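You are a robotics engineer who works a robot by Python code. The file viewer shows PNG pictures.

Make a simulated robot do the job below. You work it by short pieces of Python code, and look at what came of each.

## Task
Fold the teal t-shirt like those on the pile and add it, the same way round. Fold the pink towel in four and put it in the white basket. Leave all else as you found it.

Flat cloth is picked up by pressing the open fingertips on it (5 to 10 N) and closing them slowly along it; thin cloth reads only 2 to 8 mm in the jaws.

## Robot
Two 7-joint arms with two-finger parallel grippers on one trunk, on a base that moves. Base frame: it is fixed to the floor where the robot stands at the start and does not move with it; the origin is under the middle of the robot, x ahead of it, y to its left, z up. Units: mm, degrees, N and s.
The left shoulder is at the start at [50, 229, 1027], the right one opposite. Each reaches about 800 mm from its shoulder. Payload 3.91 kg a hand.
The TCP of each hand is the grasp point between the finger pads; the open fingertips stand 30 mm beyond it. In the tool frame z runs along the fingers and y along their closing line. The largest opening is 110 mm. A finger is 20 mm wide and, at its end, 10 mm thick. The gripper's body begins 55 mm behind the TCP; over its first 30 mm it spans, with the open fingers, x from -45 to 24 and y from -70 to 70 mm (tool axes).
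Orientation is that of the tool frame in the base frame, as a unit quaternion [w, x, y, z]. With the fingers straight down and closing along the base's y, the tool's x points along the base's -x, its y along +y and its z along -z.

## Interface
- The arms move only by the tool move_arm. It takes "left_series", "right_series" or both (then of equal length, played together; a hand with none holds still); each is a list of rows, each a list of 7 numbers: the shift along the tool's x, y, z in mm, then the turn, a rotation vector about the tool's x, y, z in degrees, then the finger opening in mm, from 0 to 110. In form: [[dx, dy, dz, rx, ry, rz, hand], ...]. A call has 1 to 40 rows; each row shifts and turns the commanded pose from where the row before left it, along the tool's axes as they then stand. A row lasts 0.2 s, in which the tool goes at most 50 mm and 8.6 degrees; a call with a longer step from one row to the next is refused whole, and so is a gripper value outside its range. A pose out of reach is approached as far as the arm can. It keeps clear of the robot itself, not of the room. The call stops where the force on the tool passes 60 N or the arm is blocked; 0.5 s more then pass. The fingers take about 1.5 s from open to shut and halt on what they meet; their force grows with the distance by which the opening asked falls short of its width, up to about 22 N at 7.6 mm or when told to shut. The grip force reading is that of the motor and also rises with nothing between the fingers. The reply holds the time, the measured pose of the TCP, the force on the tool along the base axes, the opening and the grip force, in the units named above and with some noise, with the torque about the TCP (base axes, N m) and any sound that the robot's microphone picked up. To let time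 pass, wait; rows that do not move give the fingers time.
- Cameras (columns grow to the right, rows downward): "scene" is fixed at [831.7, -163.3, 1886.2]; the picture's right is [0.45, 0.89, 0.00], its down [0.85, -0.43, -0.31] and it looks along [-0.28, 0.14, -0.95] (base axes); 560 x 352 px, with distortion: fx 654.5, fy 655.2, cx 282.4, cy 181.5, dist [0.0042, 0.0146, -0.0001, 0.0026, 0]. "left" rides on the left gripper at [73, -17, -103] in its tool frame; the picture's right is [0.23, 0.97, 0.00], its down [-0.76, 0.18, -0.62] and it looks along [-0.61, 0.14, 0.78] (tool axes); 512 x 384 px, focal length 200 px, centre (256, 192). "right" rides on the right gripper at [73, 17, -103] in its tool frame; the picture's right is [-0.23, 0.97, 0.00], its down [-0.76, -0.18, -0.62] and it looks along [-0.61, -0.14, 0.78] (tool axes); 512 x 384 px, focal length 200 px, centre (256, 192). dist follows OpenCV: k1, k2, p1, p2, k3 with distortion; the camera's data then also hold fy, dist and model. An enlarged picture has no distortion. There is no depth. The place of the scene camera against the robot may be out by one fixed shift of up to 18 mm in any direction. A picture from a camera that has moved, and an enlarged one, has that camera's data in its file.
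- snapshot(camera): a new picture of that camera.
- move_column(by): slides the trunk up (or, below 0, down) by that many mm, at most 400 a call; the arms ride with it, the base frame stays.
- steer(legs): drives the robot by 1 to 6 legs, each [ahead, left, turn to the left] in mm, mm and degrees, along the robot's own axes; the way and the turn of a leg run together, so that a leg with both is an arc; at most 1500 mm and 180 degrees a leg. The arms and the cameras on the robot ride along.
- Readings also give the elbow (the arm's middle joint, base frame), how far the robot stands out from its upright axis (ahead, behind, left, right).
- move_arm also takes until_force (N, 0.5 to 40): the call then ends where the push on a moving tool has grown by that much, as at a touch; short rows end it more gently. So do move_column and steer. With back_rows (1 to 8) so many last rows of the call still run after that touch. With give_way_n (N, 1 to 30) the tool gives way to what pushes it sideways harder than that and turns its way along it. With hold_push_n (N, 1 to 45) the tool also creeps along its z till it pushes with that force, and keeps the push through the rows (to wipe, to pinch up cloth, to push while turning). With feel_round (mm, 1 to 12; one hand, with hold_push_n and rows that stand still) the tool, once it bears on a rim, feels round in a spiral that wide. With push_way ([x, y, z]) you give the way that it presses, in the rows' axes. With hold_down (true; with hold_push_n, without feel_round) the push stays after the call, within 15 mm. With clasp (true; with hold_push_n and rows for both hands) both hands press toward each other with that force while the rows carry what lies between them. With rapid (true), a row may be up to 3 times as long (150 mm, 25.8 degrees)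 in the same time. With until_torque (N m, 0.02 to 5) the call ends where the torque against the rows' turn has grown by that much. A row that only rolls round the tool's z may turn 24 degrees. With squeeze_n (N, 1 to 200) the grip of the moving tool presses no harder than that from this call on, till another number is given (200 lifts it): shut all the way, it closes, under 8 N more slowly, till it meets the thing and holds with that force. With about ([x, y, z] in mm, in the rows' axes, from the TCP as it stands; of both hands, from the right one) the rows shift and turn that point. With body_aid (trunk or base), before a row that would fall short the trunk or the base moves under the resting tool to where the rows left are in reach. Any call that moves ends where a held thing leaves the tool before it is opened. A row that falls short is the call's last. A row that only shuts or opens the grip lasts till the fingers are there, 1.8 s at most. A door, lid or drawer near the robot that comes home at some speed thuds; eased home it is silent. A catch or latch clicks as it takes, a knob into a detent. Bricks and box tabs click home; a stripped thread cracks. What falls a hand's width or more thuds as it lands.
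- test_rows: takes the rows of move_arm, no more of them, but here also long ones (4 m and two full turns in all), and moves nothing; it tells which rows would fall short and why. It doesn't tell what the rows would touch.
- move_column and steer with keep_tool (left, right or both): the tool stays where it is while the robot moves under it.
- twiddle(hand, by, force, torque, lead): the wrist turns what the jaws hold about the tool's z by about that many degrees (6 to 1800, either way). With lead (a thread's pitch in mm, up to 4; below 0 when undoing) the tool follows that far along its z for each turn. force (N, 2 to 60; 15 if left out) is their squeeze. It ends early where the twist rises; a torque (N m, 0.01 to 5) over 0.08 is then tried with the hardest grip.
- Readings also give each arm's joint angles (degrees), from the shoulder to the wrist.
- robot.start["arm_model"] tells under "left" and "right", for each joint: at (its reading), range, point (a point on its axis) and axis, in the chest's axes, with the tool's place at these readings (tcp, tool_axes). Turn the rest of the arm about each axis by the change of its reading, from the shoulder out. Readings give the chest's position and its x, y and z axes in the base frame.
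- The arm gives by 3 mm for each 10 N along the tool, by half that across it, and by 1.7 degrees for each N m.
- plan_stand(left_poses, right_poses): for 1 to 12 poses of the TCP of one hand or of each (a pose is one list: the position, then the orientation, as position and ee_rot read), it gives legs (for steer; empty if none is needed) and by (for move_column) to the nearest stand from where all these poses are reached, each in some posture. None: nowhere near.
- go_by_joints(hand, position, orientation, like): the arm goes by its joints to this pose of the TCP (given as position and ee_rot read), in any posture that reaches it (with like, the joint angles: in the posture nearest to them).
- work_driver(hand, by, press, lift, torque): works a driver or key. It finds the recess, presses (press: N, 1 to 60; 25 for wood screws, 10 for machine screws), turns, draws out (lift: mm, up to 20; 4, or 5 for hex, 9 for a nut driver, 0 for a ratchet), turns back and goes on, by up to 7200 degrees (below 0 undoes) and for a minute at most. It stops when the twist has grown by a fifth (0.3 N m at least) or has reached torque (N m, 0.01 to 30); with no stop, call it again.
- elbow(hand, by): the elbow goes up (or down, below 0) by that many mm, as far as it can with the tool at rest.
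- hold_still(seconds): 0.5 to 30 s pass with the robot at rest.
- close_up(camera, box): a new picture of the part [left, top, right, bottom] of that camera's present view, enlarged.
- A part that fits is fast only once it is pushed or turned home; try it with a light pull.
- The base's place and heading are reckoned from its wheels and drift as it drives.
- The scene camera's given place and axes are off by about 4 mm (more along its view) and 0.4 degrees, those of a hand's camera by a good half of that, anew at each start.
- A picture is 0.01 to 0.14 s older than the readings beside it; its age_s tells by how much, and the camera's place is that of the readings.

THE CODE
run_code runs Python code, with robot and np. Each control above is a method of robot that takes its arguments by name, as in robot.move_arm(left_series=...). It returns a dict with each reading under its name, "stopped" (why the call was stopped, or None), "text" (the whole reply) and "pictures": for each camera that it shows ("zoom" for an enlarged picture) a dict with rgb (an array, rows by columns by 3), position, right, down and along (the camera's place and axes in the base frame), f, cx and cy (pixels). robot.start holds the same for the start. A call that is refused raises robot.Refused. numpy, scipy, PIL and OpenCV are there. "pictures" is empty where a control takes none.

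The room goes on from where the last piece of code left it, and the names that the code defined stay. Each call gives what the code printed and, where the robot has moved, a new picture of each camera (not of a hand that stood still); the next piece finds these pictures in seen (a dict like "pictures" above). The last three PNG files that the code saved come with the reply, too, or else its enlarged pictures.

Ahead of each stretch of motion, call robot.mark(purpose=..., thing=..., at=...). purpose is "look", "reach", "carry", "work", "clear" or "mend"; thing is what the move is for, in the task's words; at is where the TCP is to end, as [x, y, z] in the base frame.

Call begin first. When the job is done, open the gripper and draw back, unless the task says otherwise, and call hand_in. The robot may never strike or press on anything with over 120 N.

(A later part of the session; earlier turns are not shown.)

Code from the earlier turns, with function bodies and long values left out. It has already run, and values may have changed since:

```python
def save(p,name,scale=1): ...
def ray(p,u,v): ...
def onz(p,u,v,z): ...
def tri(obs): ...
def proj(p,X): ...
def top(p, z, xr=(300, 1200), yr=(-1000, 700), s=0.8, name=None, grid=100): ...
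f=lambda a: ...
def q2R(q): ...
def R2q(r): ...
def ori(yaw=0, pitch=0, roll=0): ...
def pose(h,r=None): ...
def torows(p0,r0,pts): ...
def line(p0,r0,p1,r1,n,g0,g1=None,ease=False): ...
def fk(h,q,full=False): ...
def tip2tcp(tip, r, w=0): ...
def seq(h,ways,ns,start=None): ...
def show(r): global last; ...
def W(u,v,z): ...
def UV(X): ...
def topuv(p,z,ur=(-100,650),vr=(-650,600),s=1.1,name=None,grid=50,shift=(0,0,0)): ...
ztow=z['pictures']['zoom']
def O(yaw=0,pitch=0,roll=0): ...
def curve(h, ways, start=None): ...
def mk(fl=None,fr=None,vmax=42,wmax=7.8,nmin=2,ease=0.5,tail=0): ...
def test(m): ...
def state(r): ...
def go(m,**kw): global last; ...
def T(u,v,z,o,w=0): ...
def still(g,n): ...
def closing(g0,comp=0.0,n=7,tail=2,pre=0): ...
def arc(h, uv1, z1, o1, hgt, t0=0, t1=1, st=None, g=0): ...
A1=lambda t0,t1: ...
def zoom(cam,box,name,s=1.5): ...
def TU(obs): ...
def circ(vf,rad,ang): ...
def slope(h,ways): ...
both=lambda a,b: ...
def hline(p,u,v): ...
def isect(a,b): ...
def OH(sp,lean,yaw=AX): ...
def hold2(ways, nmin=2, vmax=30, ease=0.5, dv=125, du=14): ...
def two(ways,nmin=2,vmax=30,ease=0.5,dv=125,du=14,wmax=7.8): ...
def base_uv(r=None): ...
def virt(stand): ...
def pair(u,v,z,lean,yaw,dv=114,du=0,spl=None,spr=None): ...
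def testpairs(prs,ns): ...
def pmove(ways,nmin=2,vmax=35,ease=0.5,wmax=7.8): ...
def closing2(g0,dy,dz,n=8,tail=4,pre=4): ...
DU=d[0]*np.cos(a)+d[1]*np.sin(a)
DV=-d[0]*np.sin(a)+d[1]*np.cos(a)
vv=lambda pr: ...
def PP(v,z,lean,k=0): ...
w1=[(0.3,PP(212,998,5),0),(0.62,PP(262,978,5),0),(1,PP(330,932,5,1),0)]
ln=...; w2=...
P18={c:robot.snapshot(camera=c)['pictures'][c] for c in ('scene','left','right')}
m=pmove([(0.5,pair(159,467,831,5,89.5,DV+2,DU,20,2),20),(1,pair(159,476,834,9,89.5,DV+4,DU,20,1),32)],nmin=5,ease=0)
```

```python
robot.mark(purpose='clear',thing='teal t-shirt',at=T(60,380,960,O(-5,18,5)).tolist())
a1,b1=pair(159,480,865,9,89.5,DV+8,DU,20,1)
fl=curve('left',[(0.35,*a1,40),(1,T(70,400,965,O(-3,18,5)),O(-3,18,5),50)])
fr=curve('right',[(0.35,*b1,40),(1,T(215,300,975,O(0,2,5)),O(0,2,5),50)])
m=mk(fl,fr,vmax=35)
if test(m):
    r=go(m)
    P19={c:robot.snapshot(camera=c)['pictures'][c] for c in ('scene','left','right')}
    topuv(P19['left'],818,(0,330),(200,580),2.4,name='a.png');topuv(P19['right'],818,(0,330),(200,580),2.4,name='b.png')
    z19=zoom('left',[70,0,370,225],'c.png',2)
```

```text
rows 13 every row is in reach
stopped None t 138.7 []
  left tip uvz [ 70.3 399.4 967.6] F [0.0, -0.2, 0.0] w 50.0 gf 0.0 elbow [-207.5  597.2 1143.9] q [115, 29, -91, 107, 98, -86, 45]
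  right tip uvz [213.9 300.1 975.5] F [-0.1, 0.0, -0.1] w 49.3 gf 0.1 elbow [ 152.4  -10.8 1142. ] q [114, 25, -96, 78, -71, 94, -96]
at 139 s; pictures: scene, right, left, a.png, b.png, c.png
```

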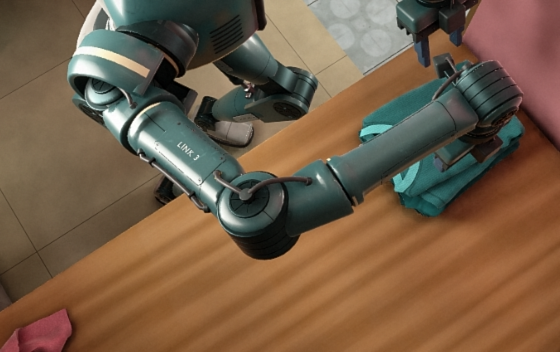

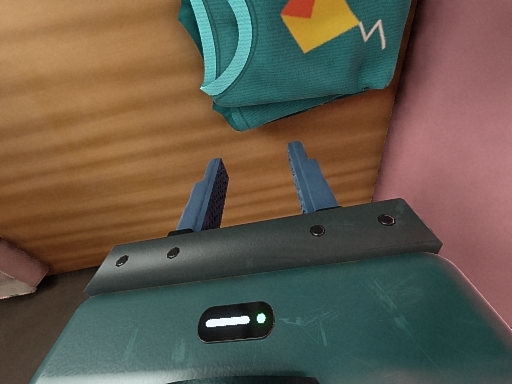

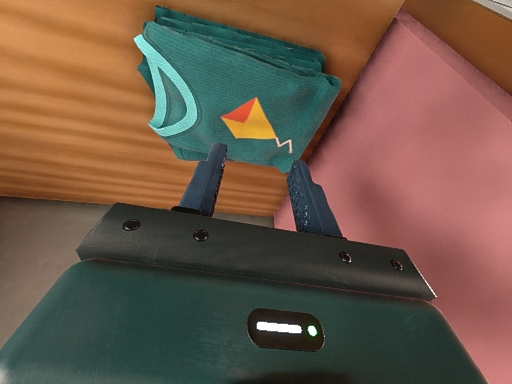

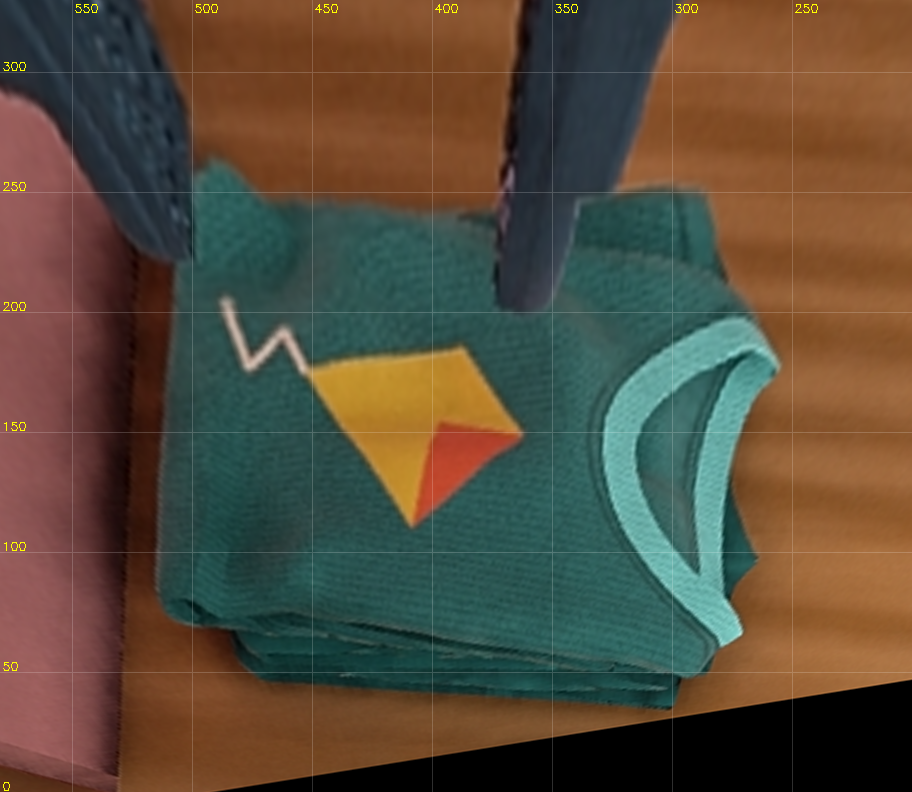

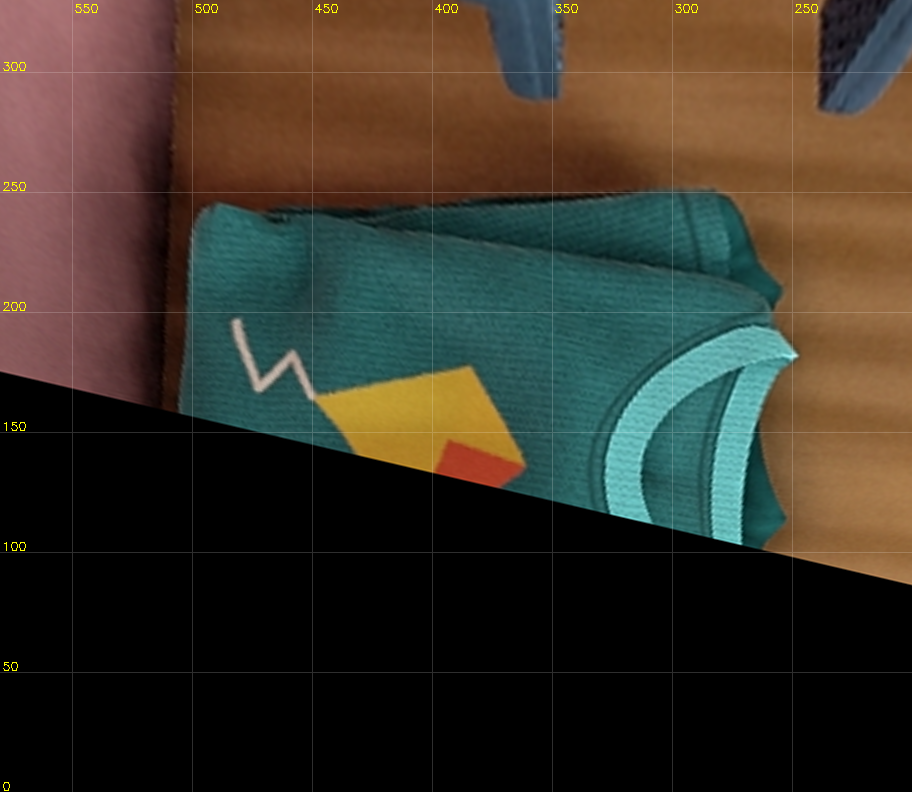

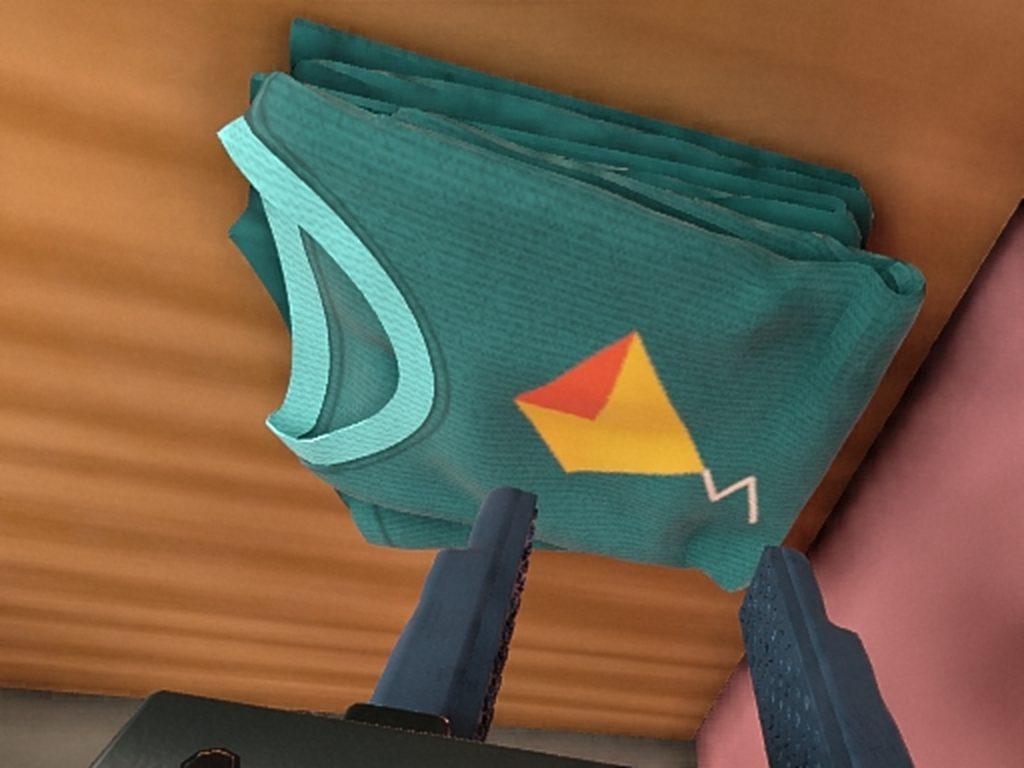

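```python
zr=zoom('right',[170,40,290,130],'a.png',2); zl2=zoom('left',[130,90,210,150],'b.png',2)
print(TU([(P19['right'],200,88),(z19,266/2,420/2)]))
print('kite',TU([(P19['right'],304,53),(z19,567/2,472/2)]))
print('collar low',TU([(P19['right'],217,97),(z19,320/2,466/2)]))
print('hem corner',TU([(P19['right'],237,130),(z19,365/2,540/2)]))
print('fold corner',TU([(P19['right'],386,88),(z19,735/2,590/2)]))
```

```text
(array([184.6, 248.6, 807.4]), [2.4, 2.4])
kite (array([177.7, 385.2, 825.9]), [3.2, 3.2])
collar low (array([199.2, 269.3, 817.2]), [4.2, 4.2])
hem corner (array([250.2, 281.4, 815.6]), [4.2, 4.2])
fold corner (array([240.5, 484.6, 835.4]), [1.8, 1.8])
at 139 s; pictures: a.png, b.png
```

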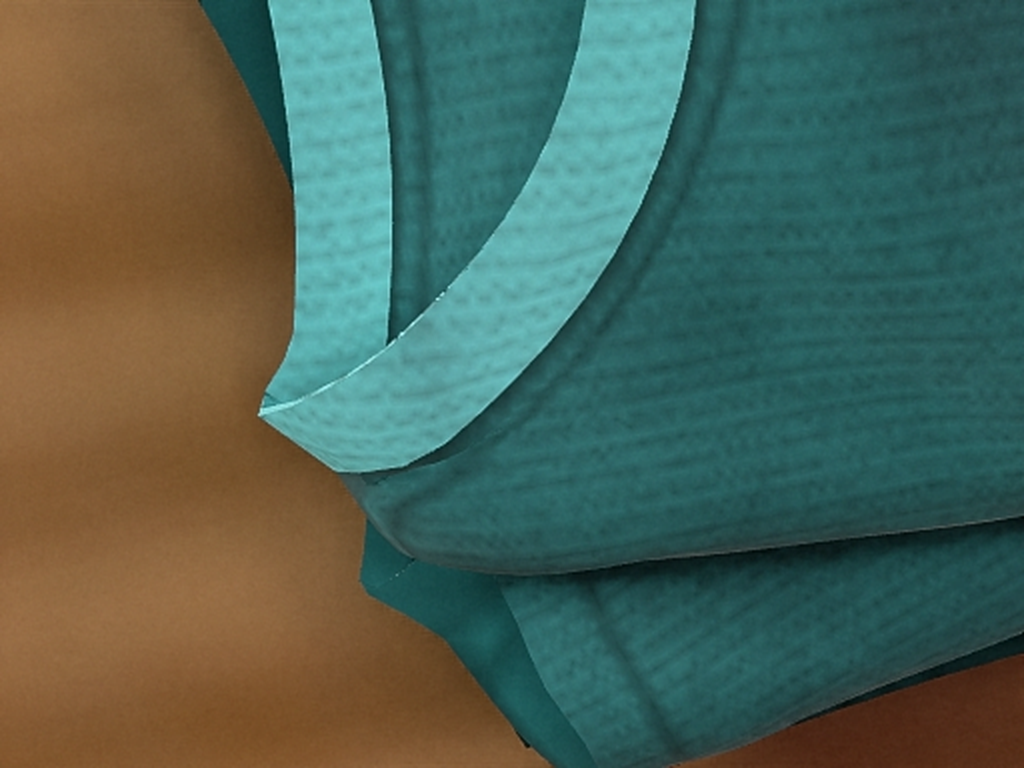

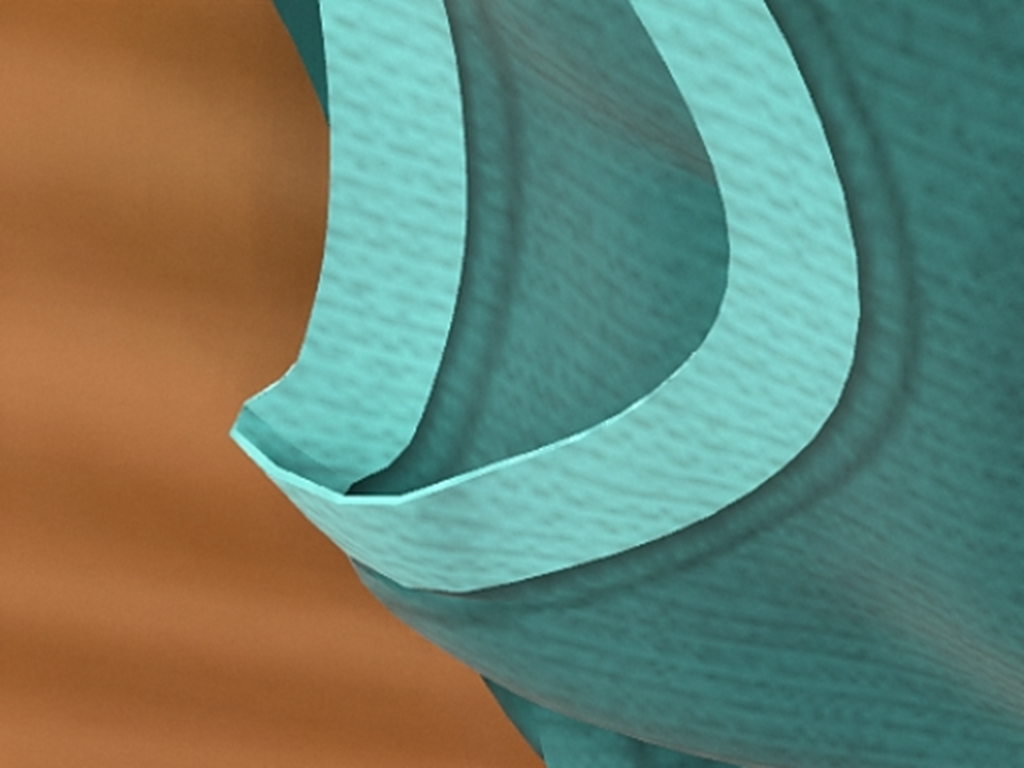

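```python
oC=O(-90,0,0)
fr=curve('right',[(0.6,T(195,258,890,O(-70,0,0)),O(-70,0,0),44),(1,T(189,254,846,oC),oC,44)])
m=mk(None,fr,vmax=35,wmax=8.3)
if test(m):
    robot.mark(purpose='mend',thing='teal t-shirt',at=T(189,254,806,oC).tolist())
    r=go(m)
    zc=zoom('right',[170,70,350,205],'a.png',2); zl3=zoom('left',[110,60,250,165],'b.png',2)
```

```text
rows 18 every row is in reach
stopped None t 142.6 []
  left tip uvz [ 70.6 399.2 967.4] F [-0.5, -0.1, 0.0] w 50.0 gf 0.1 elbow [-207.5  597.2 1143.9] q [115, 29, -91, 107, 98, -86, 45]
  right tip uvz [190.3 253.9 845.9] F [0.4, 0.1, -0.4] w 43.2 gf 0.0 elbow [ 163.5  -40.1 1116.9] q [111, 31, -111, 95, -73, 79, -2]
at 143 s; pictures: scene, right, a.png, b.png
```

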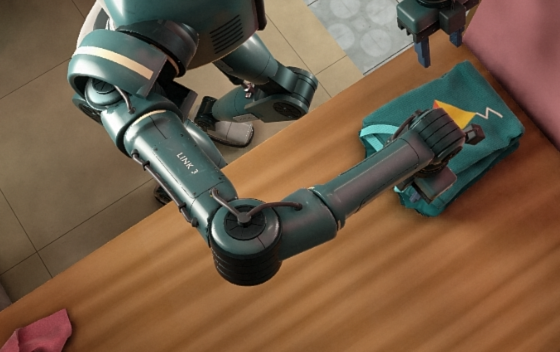

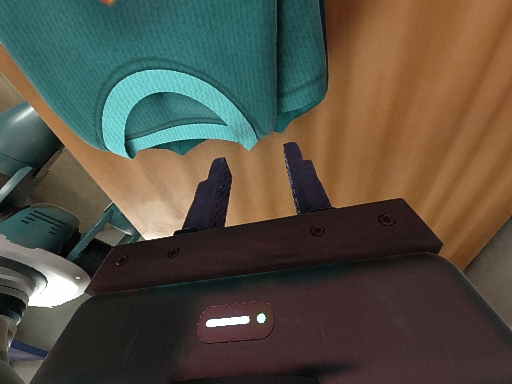

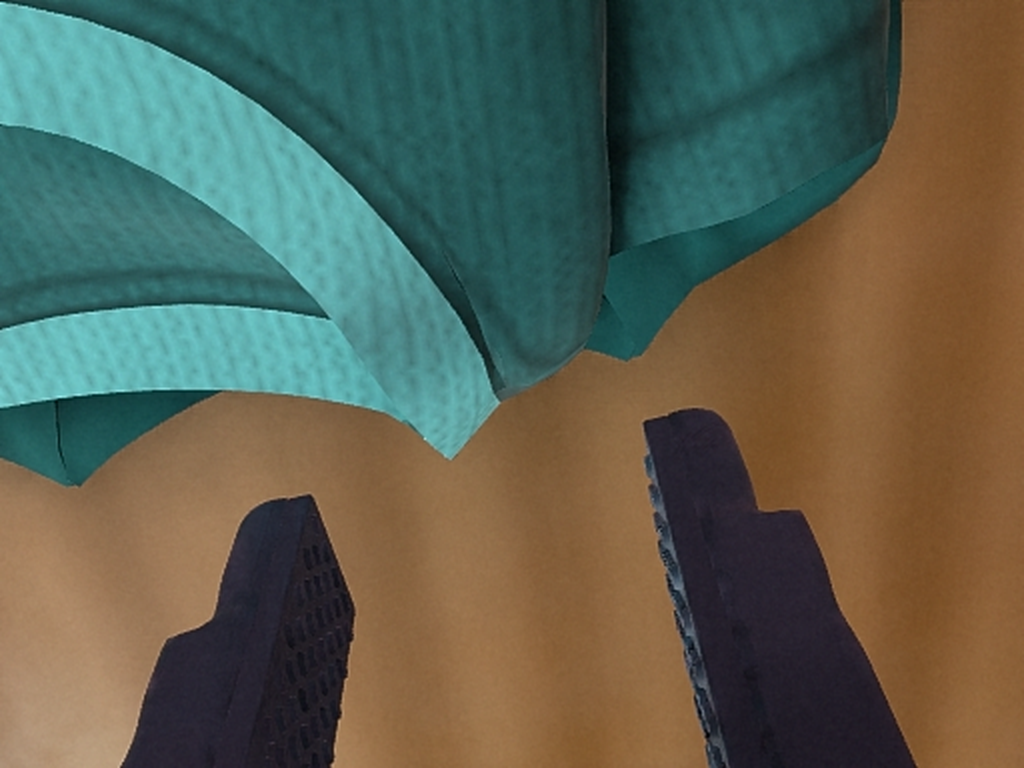

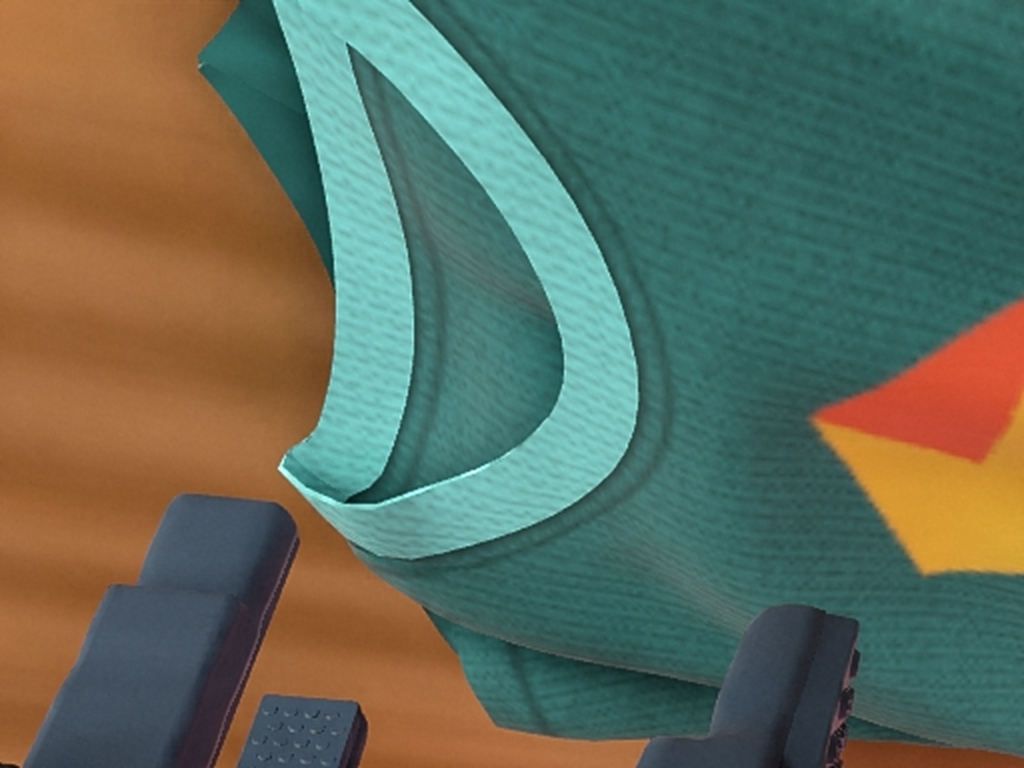

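```python
print('tip',TU([(zr,259/2,413/2),(zc,450/2,459/2)]))
print('band base',TU([(zr,340/2,472/2),(zc,500/2,402/2)]))
print('pile tip',TU([(zr,362/2,585/2),(zc,630/2,360/2)]))
print('near tip',TU([(P19['left'],134.5,39),(seen['right'],131,158)]))
topuv(seen['right'],818,(20,300),(220,400),3,name='a.png');
```

```text
tip (array([182.6, 248.7, 816.9]), [0.3, 0.3])
band base (array([192.5, 257.9, 820.8]), [0.3, 0.3])
pile tip (array([213.1, 252.1, 803.1]), [0.7, 0.7])
near tip (array([ 70.5, 265.6, 809.5]), [2.6, 2.6])
at 143 s; pictures: a.png
```

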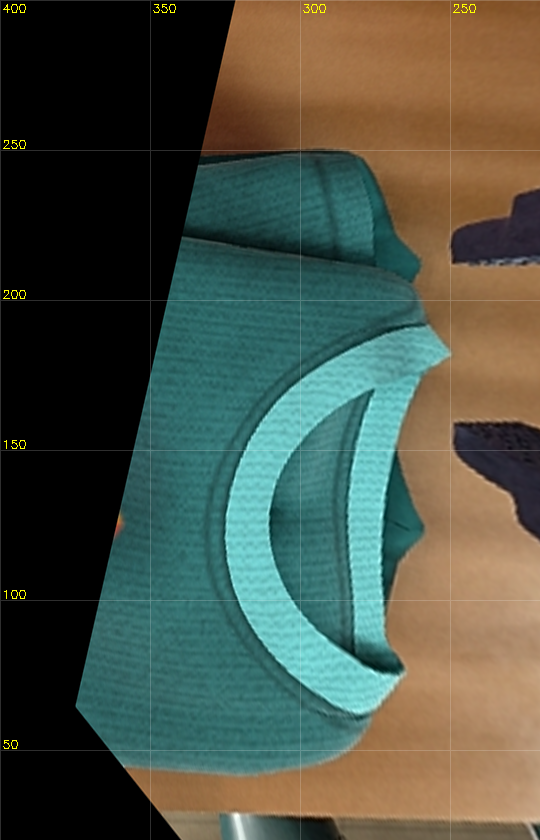

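```python
r=go(mk(None,curve('right',[(1,T(186,254.5,815,oC),oC,44)]),vmax=14))
r=go({'right_series':closing(44,0,n=6,tail=3)},squeeze_n=15)
zoom('right',[170,70,350,205],'a.png',1.5)
if r['right_gripper_width']>1.2:
    o2=O(-85,0,0)
    r=go(mk(None,curve('right',[(0.5,T(203,256,834,O(-87,0,0)),O(-87,0,0),0),(1,T(221,256,820,o2),o2,0)]),vmax=9,nmin=7))
    P20={c:robot.snapshot(camera=c)['pictures'][c] for c in ('left','right')}
    topuv(P20['left'],818,(0,330),(200,580),2.4,name='b.png');topuv(P20['right'],818,(20,300),(220,400),3,name='c.png')
```

```text
stopped None t 143.6 []
  left tip uvz [ 70.5 399.2 967.4] F [-0.5, -0.4, -0.3] w 50.0 gf 0.1 elbow [-207.5  597.2 1143.9] q [115, 29, -91, 107, 98, -86, 45]
  right tip uvz [185.3 254.6 814.7] F [0.0, -0.2, -0.5] w 43.2 gf 0.0 elbow [ 167.9  -38.7 1104.1] q [108, 31, -112, 97, -76, 76, 1]
stopped None t 147.0 []
  left tip uvz [ 70.5 399.3 967.4] F [-0.4, -0.5, -0.4] w 50.0 gf 0.0 elbow [-207.5  597.2 1143.9] q [115, 29, -91, 107, 98, -86, 45]
  right tip uvz [185.6 254.6 814.6] F [0.2, 0.1, -0.2] w 1.8 gf 13.9 elbow [ 167.6  -39.6 1102.8] q [108, 32, -112, 97, -76, 76, 0]
stopped None t 148.7 []
  left tip uvz [ 70.6 399.3 967.3] F [-0.7, -0.3, -0.1] w 50.0 gf 0.0 elbow [-207.5  597.2 1143.9] q [115, 29, -91, 107, 98, -86, 45]
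  right tip uvz [220.9 255.6 820.3] F [-0.4, 0.0, -0.2] w 1.8 gf 12.9 elbow [ 168.7  -33.8 1098. ] q [106, 31, -111, 88, -75, 78, -11]
at 149 s; pictures: scene, right, a.png, b.png, c.png
```

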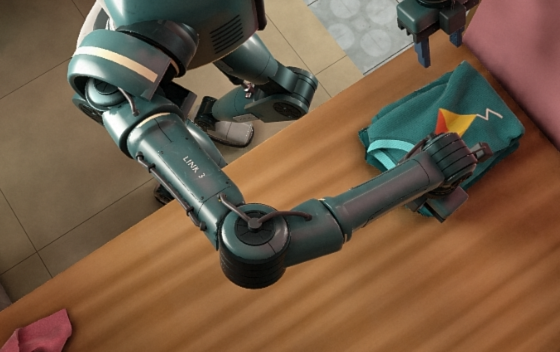

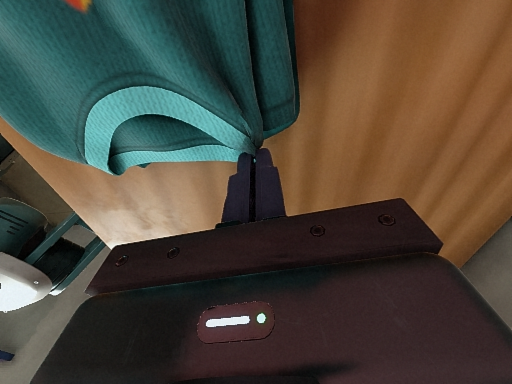

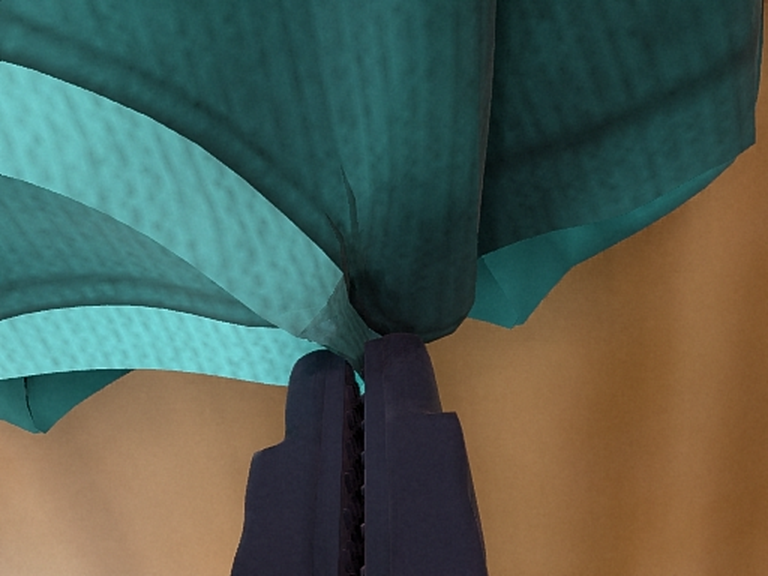

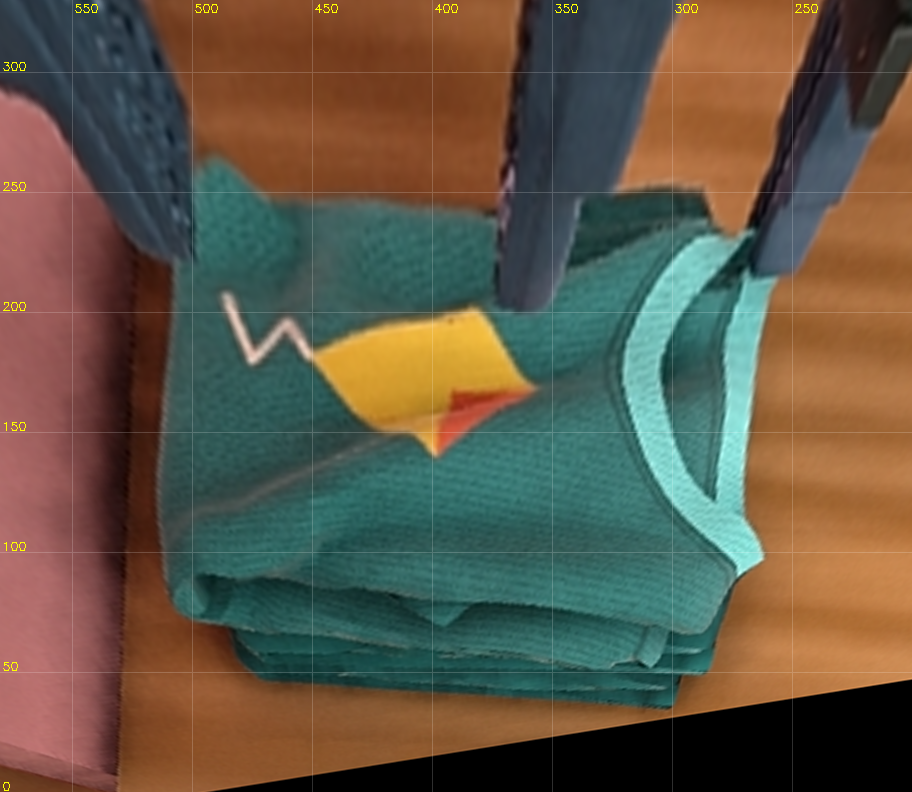

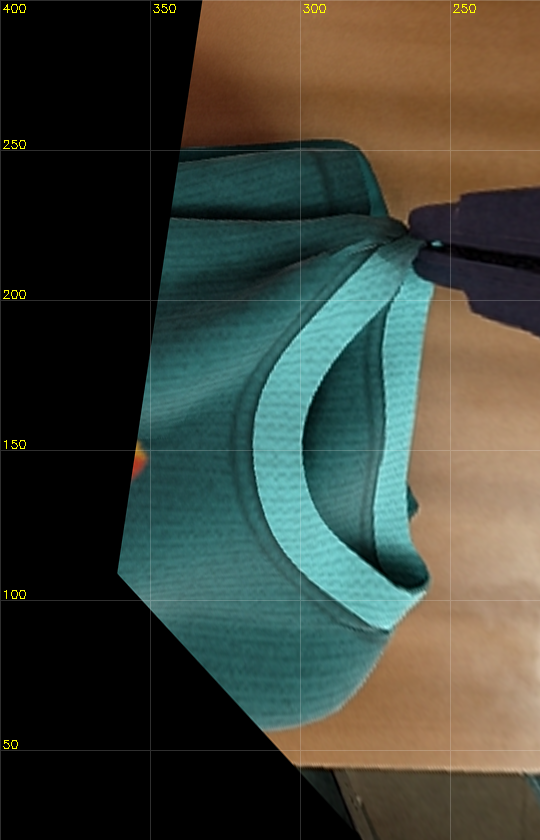

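```python
robot.mark(purpose='clear',thing='teal t-shirt',at=T(215,215,900,O(-70,0,0)).tolist())
o2=O(-85,0,0)
r=go(mk(None,curve('right',[(0.2,T(217,259,819,o2),o2,0),(0.5,T(217,257,820,o2),o2,30),(0.7,T(216,240,835,o2),o2,40),(1,T(215,215,900,O(-70,0,0)),O(-70,0,0),50)]),vmax=30,nmin=11,ease=0.2))
P20={c:robot.snapshot(camera=c)['pictures'][c] for c in ('left','right','scene')}
topuv(P20['left'],820,(0,330),(200,580),2.4,name='b.png');zoom('left',[100,0,370,200],'a.png',2);zoom('scene',[340,40,560,230],'c.png',2);
```

```text
stopped None t 152.1 []
  left tip uvz [ 70.5 399.3 967.4] F [-0.4, -0.5, -0.1] w 50.0 gf 0.1 elbow [-207.5  597.2 1143.9] q [115, 29, -91, 107, 98, -86, 45]
  right tip uvz [214.8 215.  900.1] F [0.2, 0.3, -0.1] w 50.8 gf 0.0 elbow [ 157.3  -80.4 1129. ] q [115, 38, -108, 95, -71, 87, -28]
at 152 s; pictures: scene, right, b.png, a.png, c.png
```

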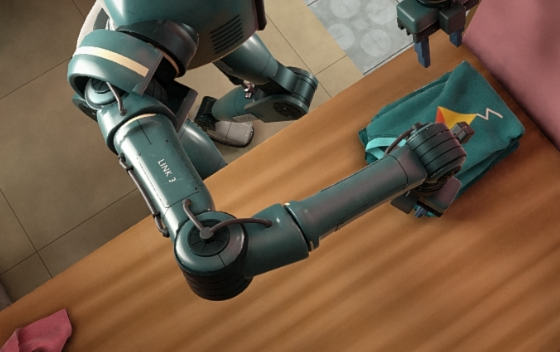

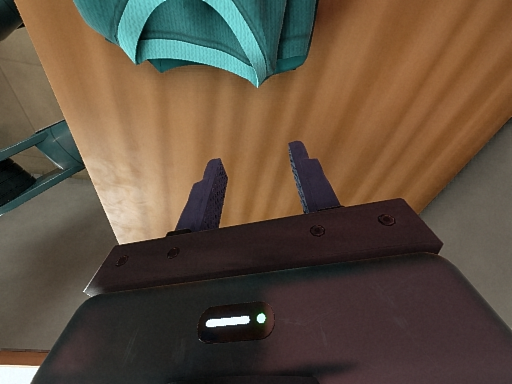

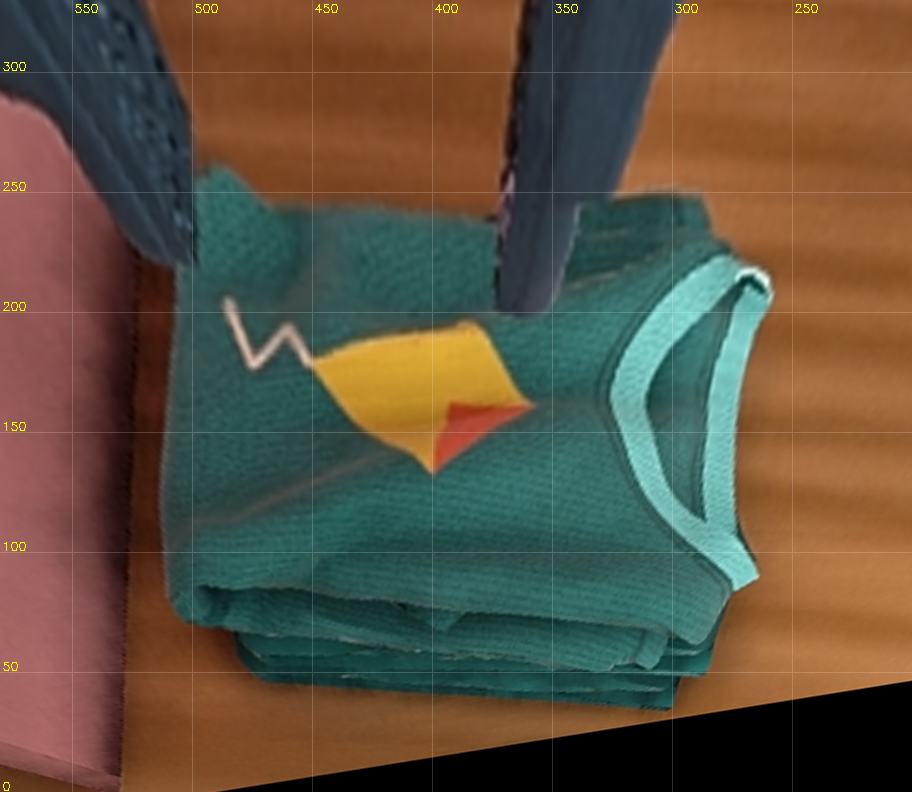

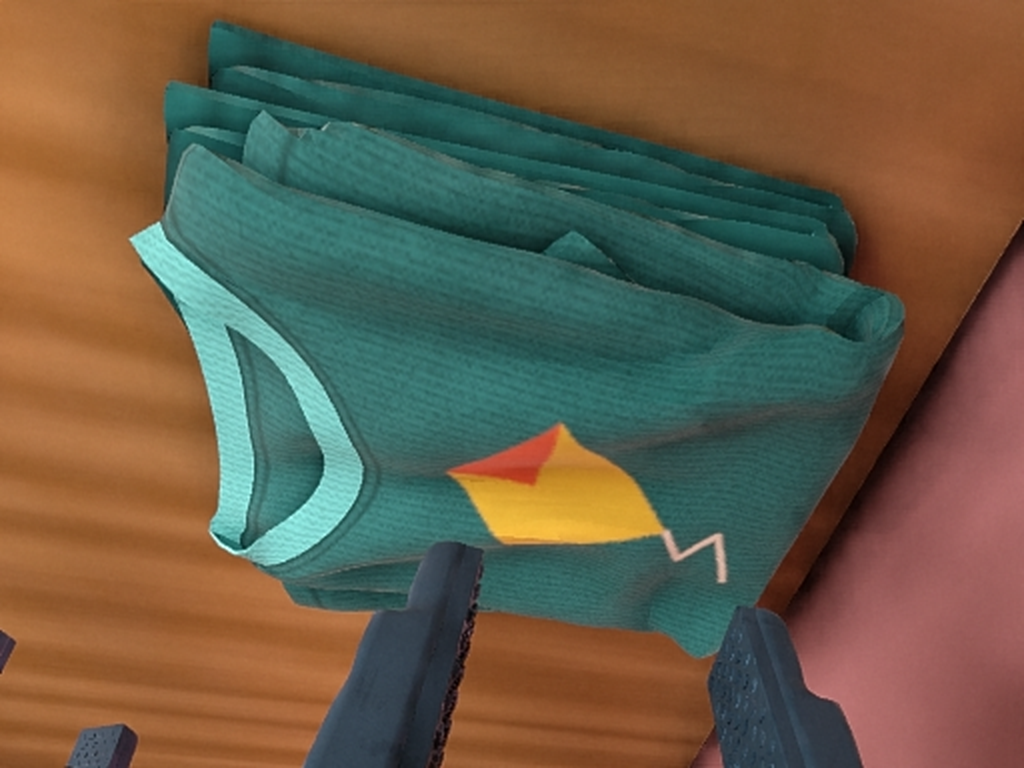

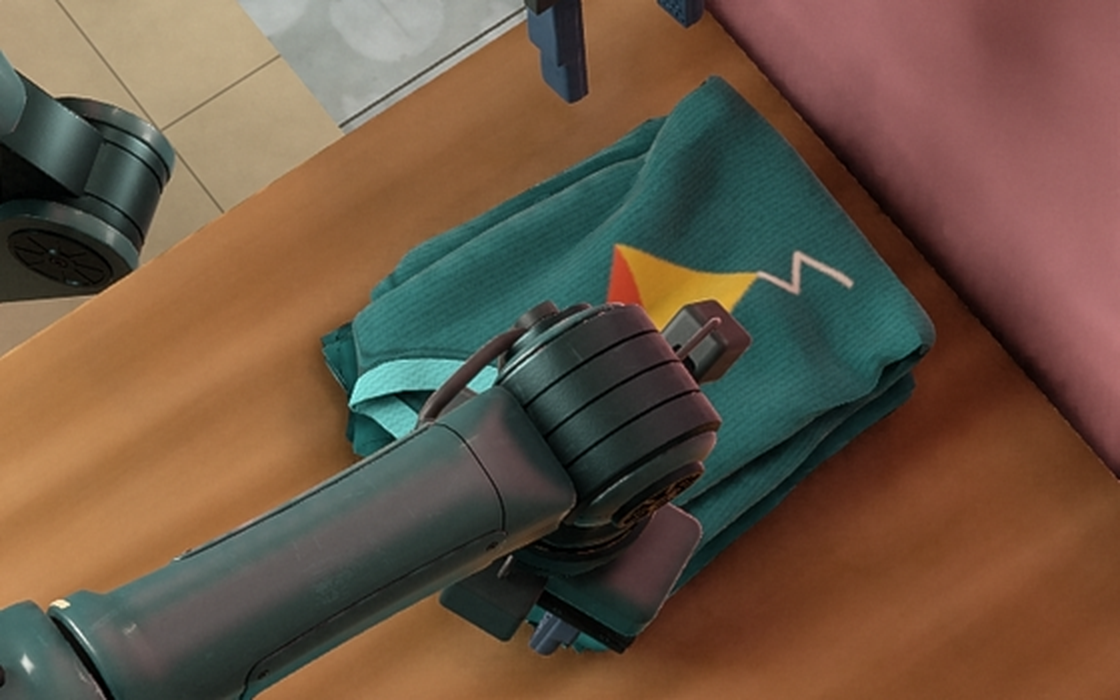

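```python
robot.mark(purpose='reach',thing='pink towel',at=W(71,-338,930).tolist())
r=robot.steer(legs=[[-7,-110,-54.4]]); last=r; state(r); print(base_uv(), r['stands out'])
Q0={c:robot.snapshot(camera=c)['pictures'][c] for c in ('scene','left','right')}
topuv(Q0['left'],775,(-80,560),(-620,-150),1.7,name='a.png');topuv(Q0['right'],775,(-80,320),(-620,-200),2.3,name='b.png')
zoom('scene',[340,40,560,230],'c.png',2);
```

```text
stopped None t 155.1 []
  left tip uvz [ 139.  -101.6  967.5] F [-0.5, 0.1, -0.3] w 50.0 gf 0.0 elbow [ 131.5  238.7 1144.1] q [115, 29, -91, 107, 98, -86, 45]
  right tip uvz [  77.2 -327.6  900. ] F [0.1, 0.2, -0.2] w 50.8 gf 0.1 elbow [-194.6 -458.2 1129. ] q [115, 38, -108, 95, -71, 87, -28]
[-293.1   26.9  -23.7] [540.0, 300.0, 420.0, 480.0]
at 155 s; pictures: scene, right, left, a.png, b.png, c.png
```

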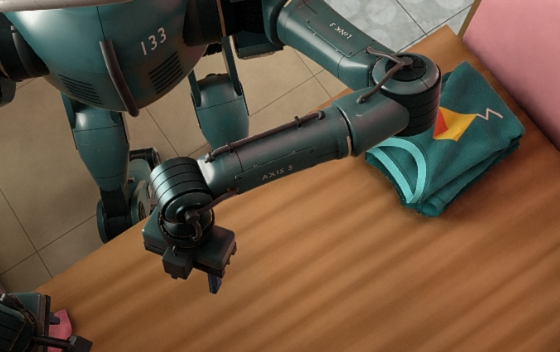

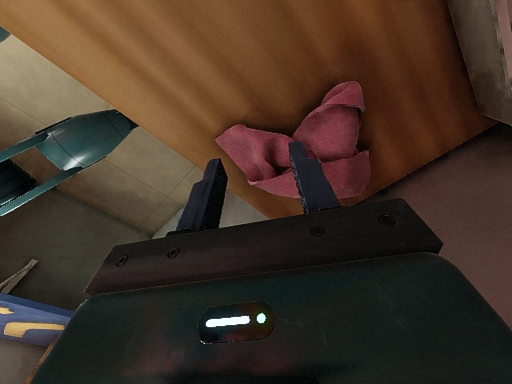

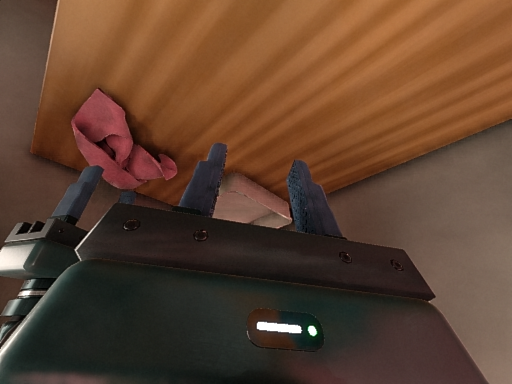

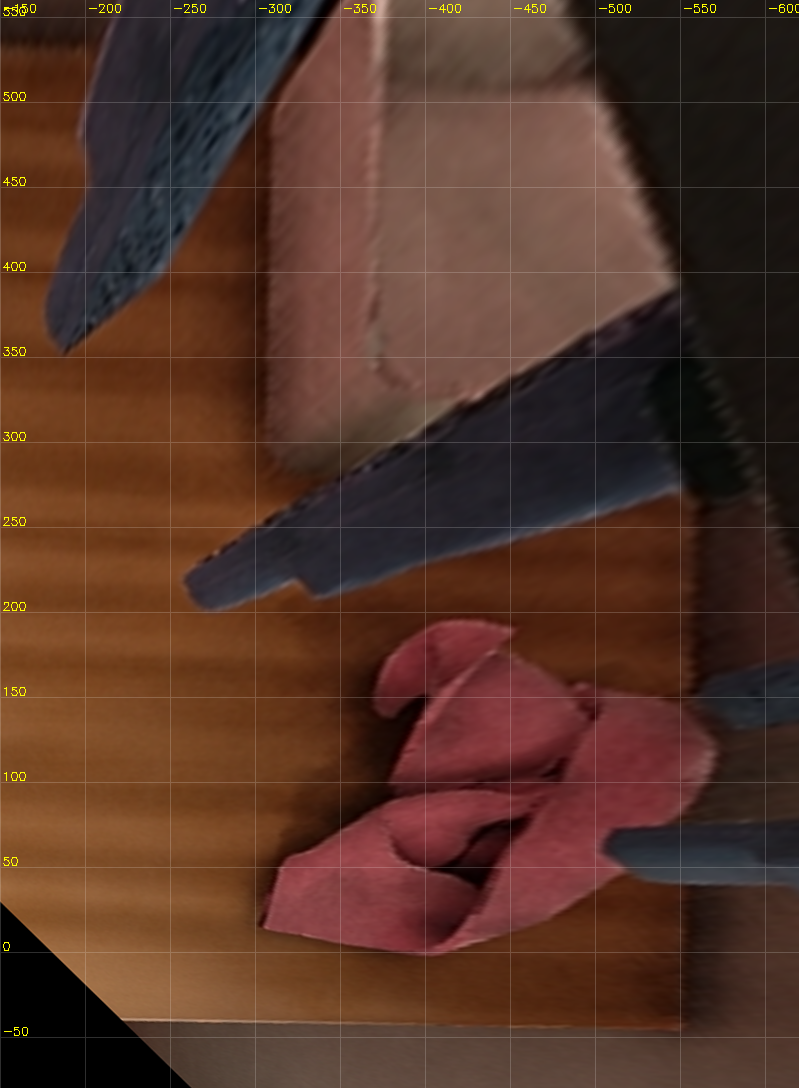

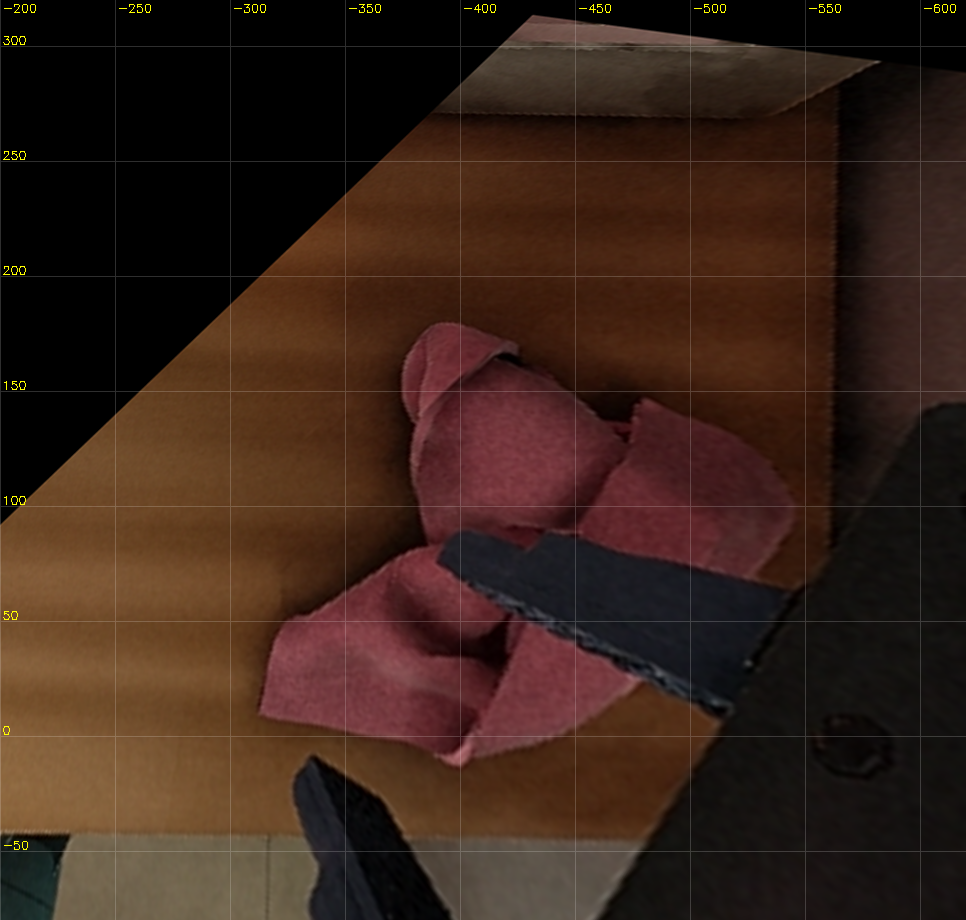

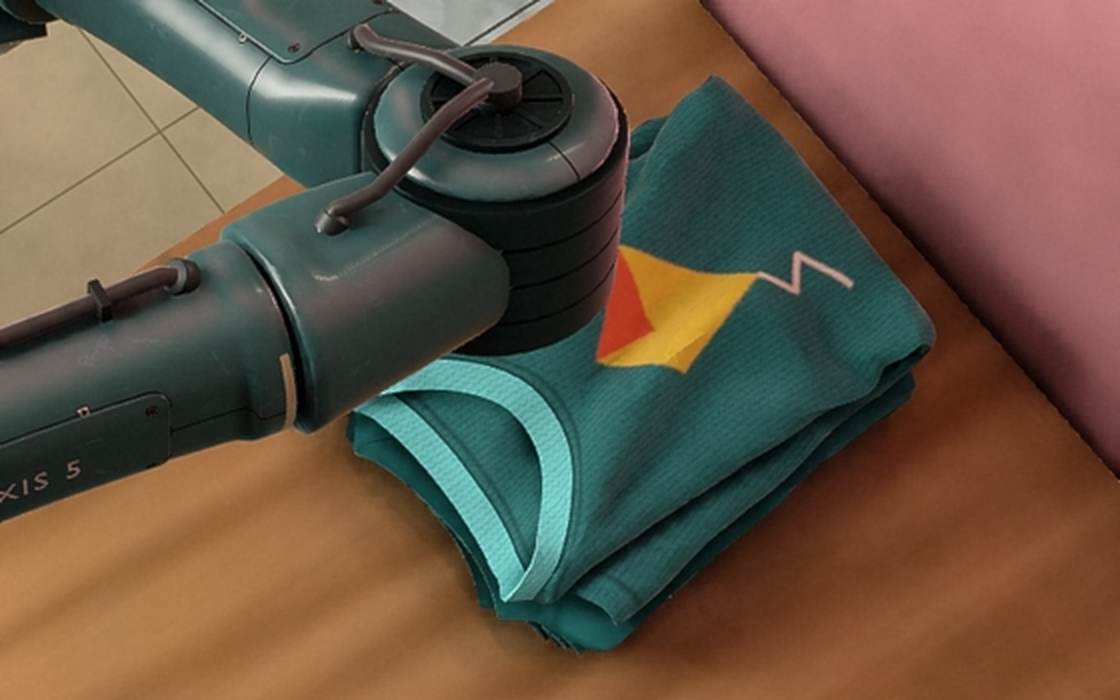

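```python
qr=zoom('right',[205,70,385,205],'a.png',2); ql=zoom('left',[50,80,200,195],'b.png',2)
```

```text
at 155 s; pictures: a.png, b.png
```

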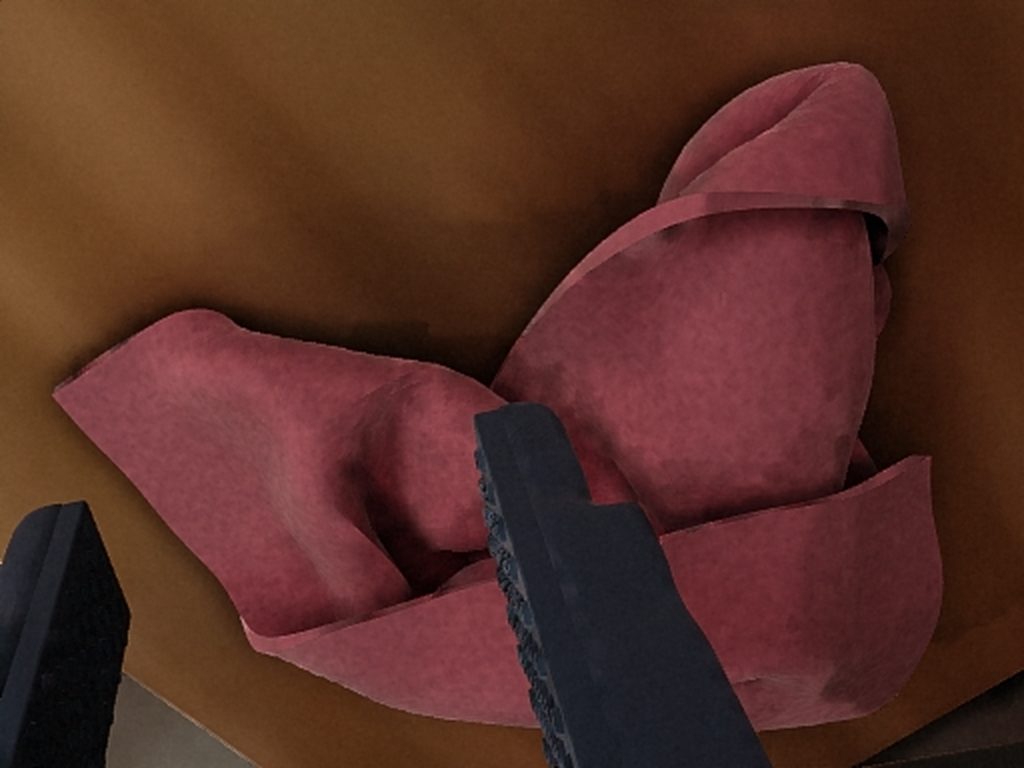

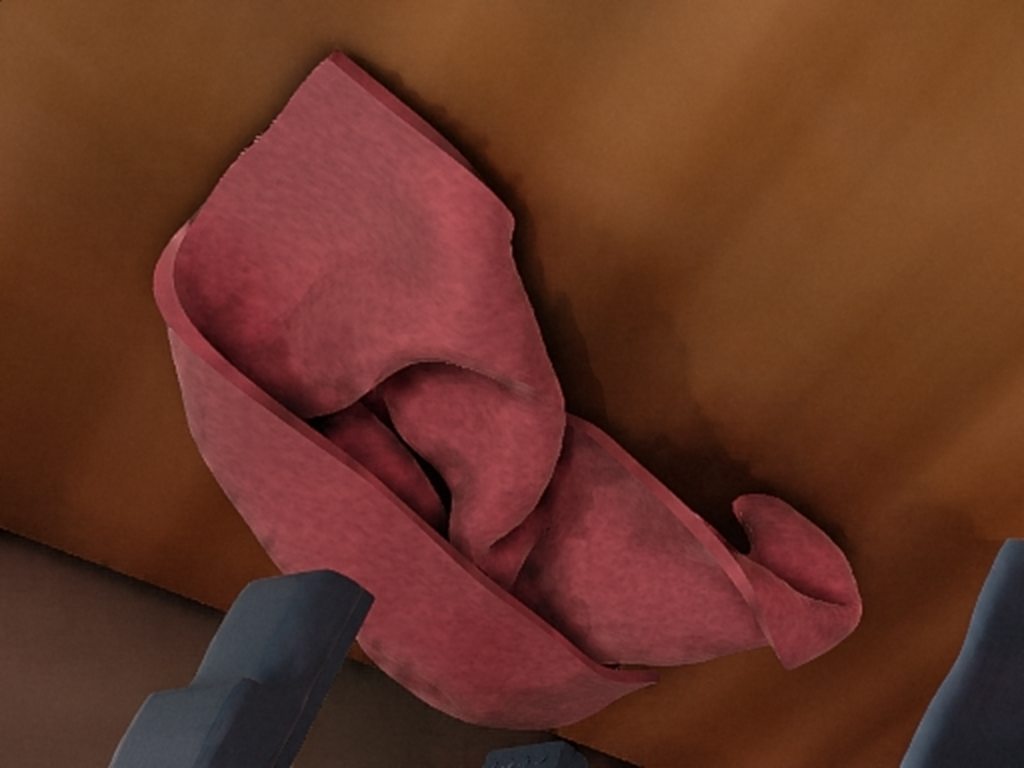

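```python
print('c1',TU([(qr,54/2,396/2),(ql,337/2,53/2)]))
print('c2',TU([(qr,930/2,457/2),(ql,657/2,683/2)]))
print('bend',TU([(qr,255/2,645/2),(ql,160/2,280/2)]))
print('c1 side bump',TU([(qr,200/2,312/2),(ql,512/2,220/2)]))
# with the first picture (older odometry)
print('c1 old',TU([(qr,54/2,396/2),(ztow,699/2,85/2)]),'c2 old',TU([(qr,930/2,457/2),(ztow,502/2,664/2)]))
for z in (770,780,790,800): print(z,UV(onz(qr,930/2,457/2,z)),UV(onz(qr,840/2,492/2,z)),UV(onz(qr,942/2,580/2,z)),UV(onz(qr,665/2,535/2,z)),'|',UV(onz(ql,657/2,683/2,z)),UV(onz(ql,600/2,665/2,z)),UV(onz(ql,450/2,545/2,z)))
print('table',TU([(Q0['right'],269,219),(Q0['left'],30,153)]))
print(UV(onz(Q0['right'],497,122,758)),UV(onz(Q0['right'],380,193,758)),UV(onz(Q0['left'],30,153,758)))
```

```text
c1 (array([  11.2, -312.6,  768.1]), [4.7, 4.7])
c2 (array([ 149.2, -459.9,  798.8]), [3.9, 3.9])
bend (array([-1.000e-01, -3.897e+02,  7.889e+02]), [3.5, 3.5])
c1 side bump (array([  53.6, -323.6,  775.5]), [4.4, 4.4])
c1 old (array([   6.3, -314.5,  767.8]), [0.2, 0.2]) c2 old (array([ 146.2, -477.1,  781.9]), [1.6, 1.6])
770 [ 147.5 -484.8  770. ] [ 126.6 -477.3  770. ] [ 132.1 -522.1  770. ] [  87.8 -455.3  770. ] | [ 162.8 -503.2  770. ] [ 143.5 -506.2  770. ] [  84.4 -471.7  770. ]
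780 [ 146.9 -476.8  780. ] [ 126.8 -469.6  780. ] [ 132.  -512.7  780. ] [  89.5 -448.4  780. ] | [ 159.2 -487.2  780. ] [ 140.5 -490.1  780. ] [  83.4 -456.8  780. ]
790 [ 146.3 -468.8  790. ] [ 126.9 -461.9  790. ] [ 132.  -503.3  790. ] [  91.1 -441.5  790. ] | [ 155.6 -471.3  790. ] [ 137.6 -474.1  790. ] [  82.5 -441.9  790. ]
800 [ 145.6 -460.8  800. ] [ 127.1 -454.2  800. ] [ 131.9 -493.9  800. ] [  92.7 -434.7  800. ] | [ 152.1 -455.3  800. ] [ 134.7 -458.   800. ] [  81.5 -427.   800. ]
table (array([ -17.5, -441. ,  831.8]), [8.5, 8.5])
[ 291.4 -582.   758. ] [ 122.8 -587.4  758. ] [ -50.7 -586.2  758. ]
at 155 s; pictures: none, as the robot has not moved
```

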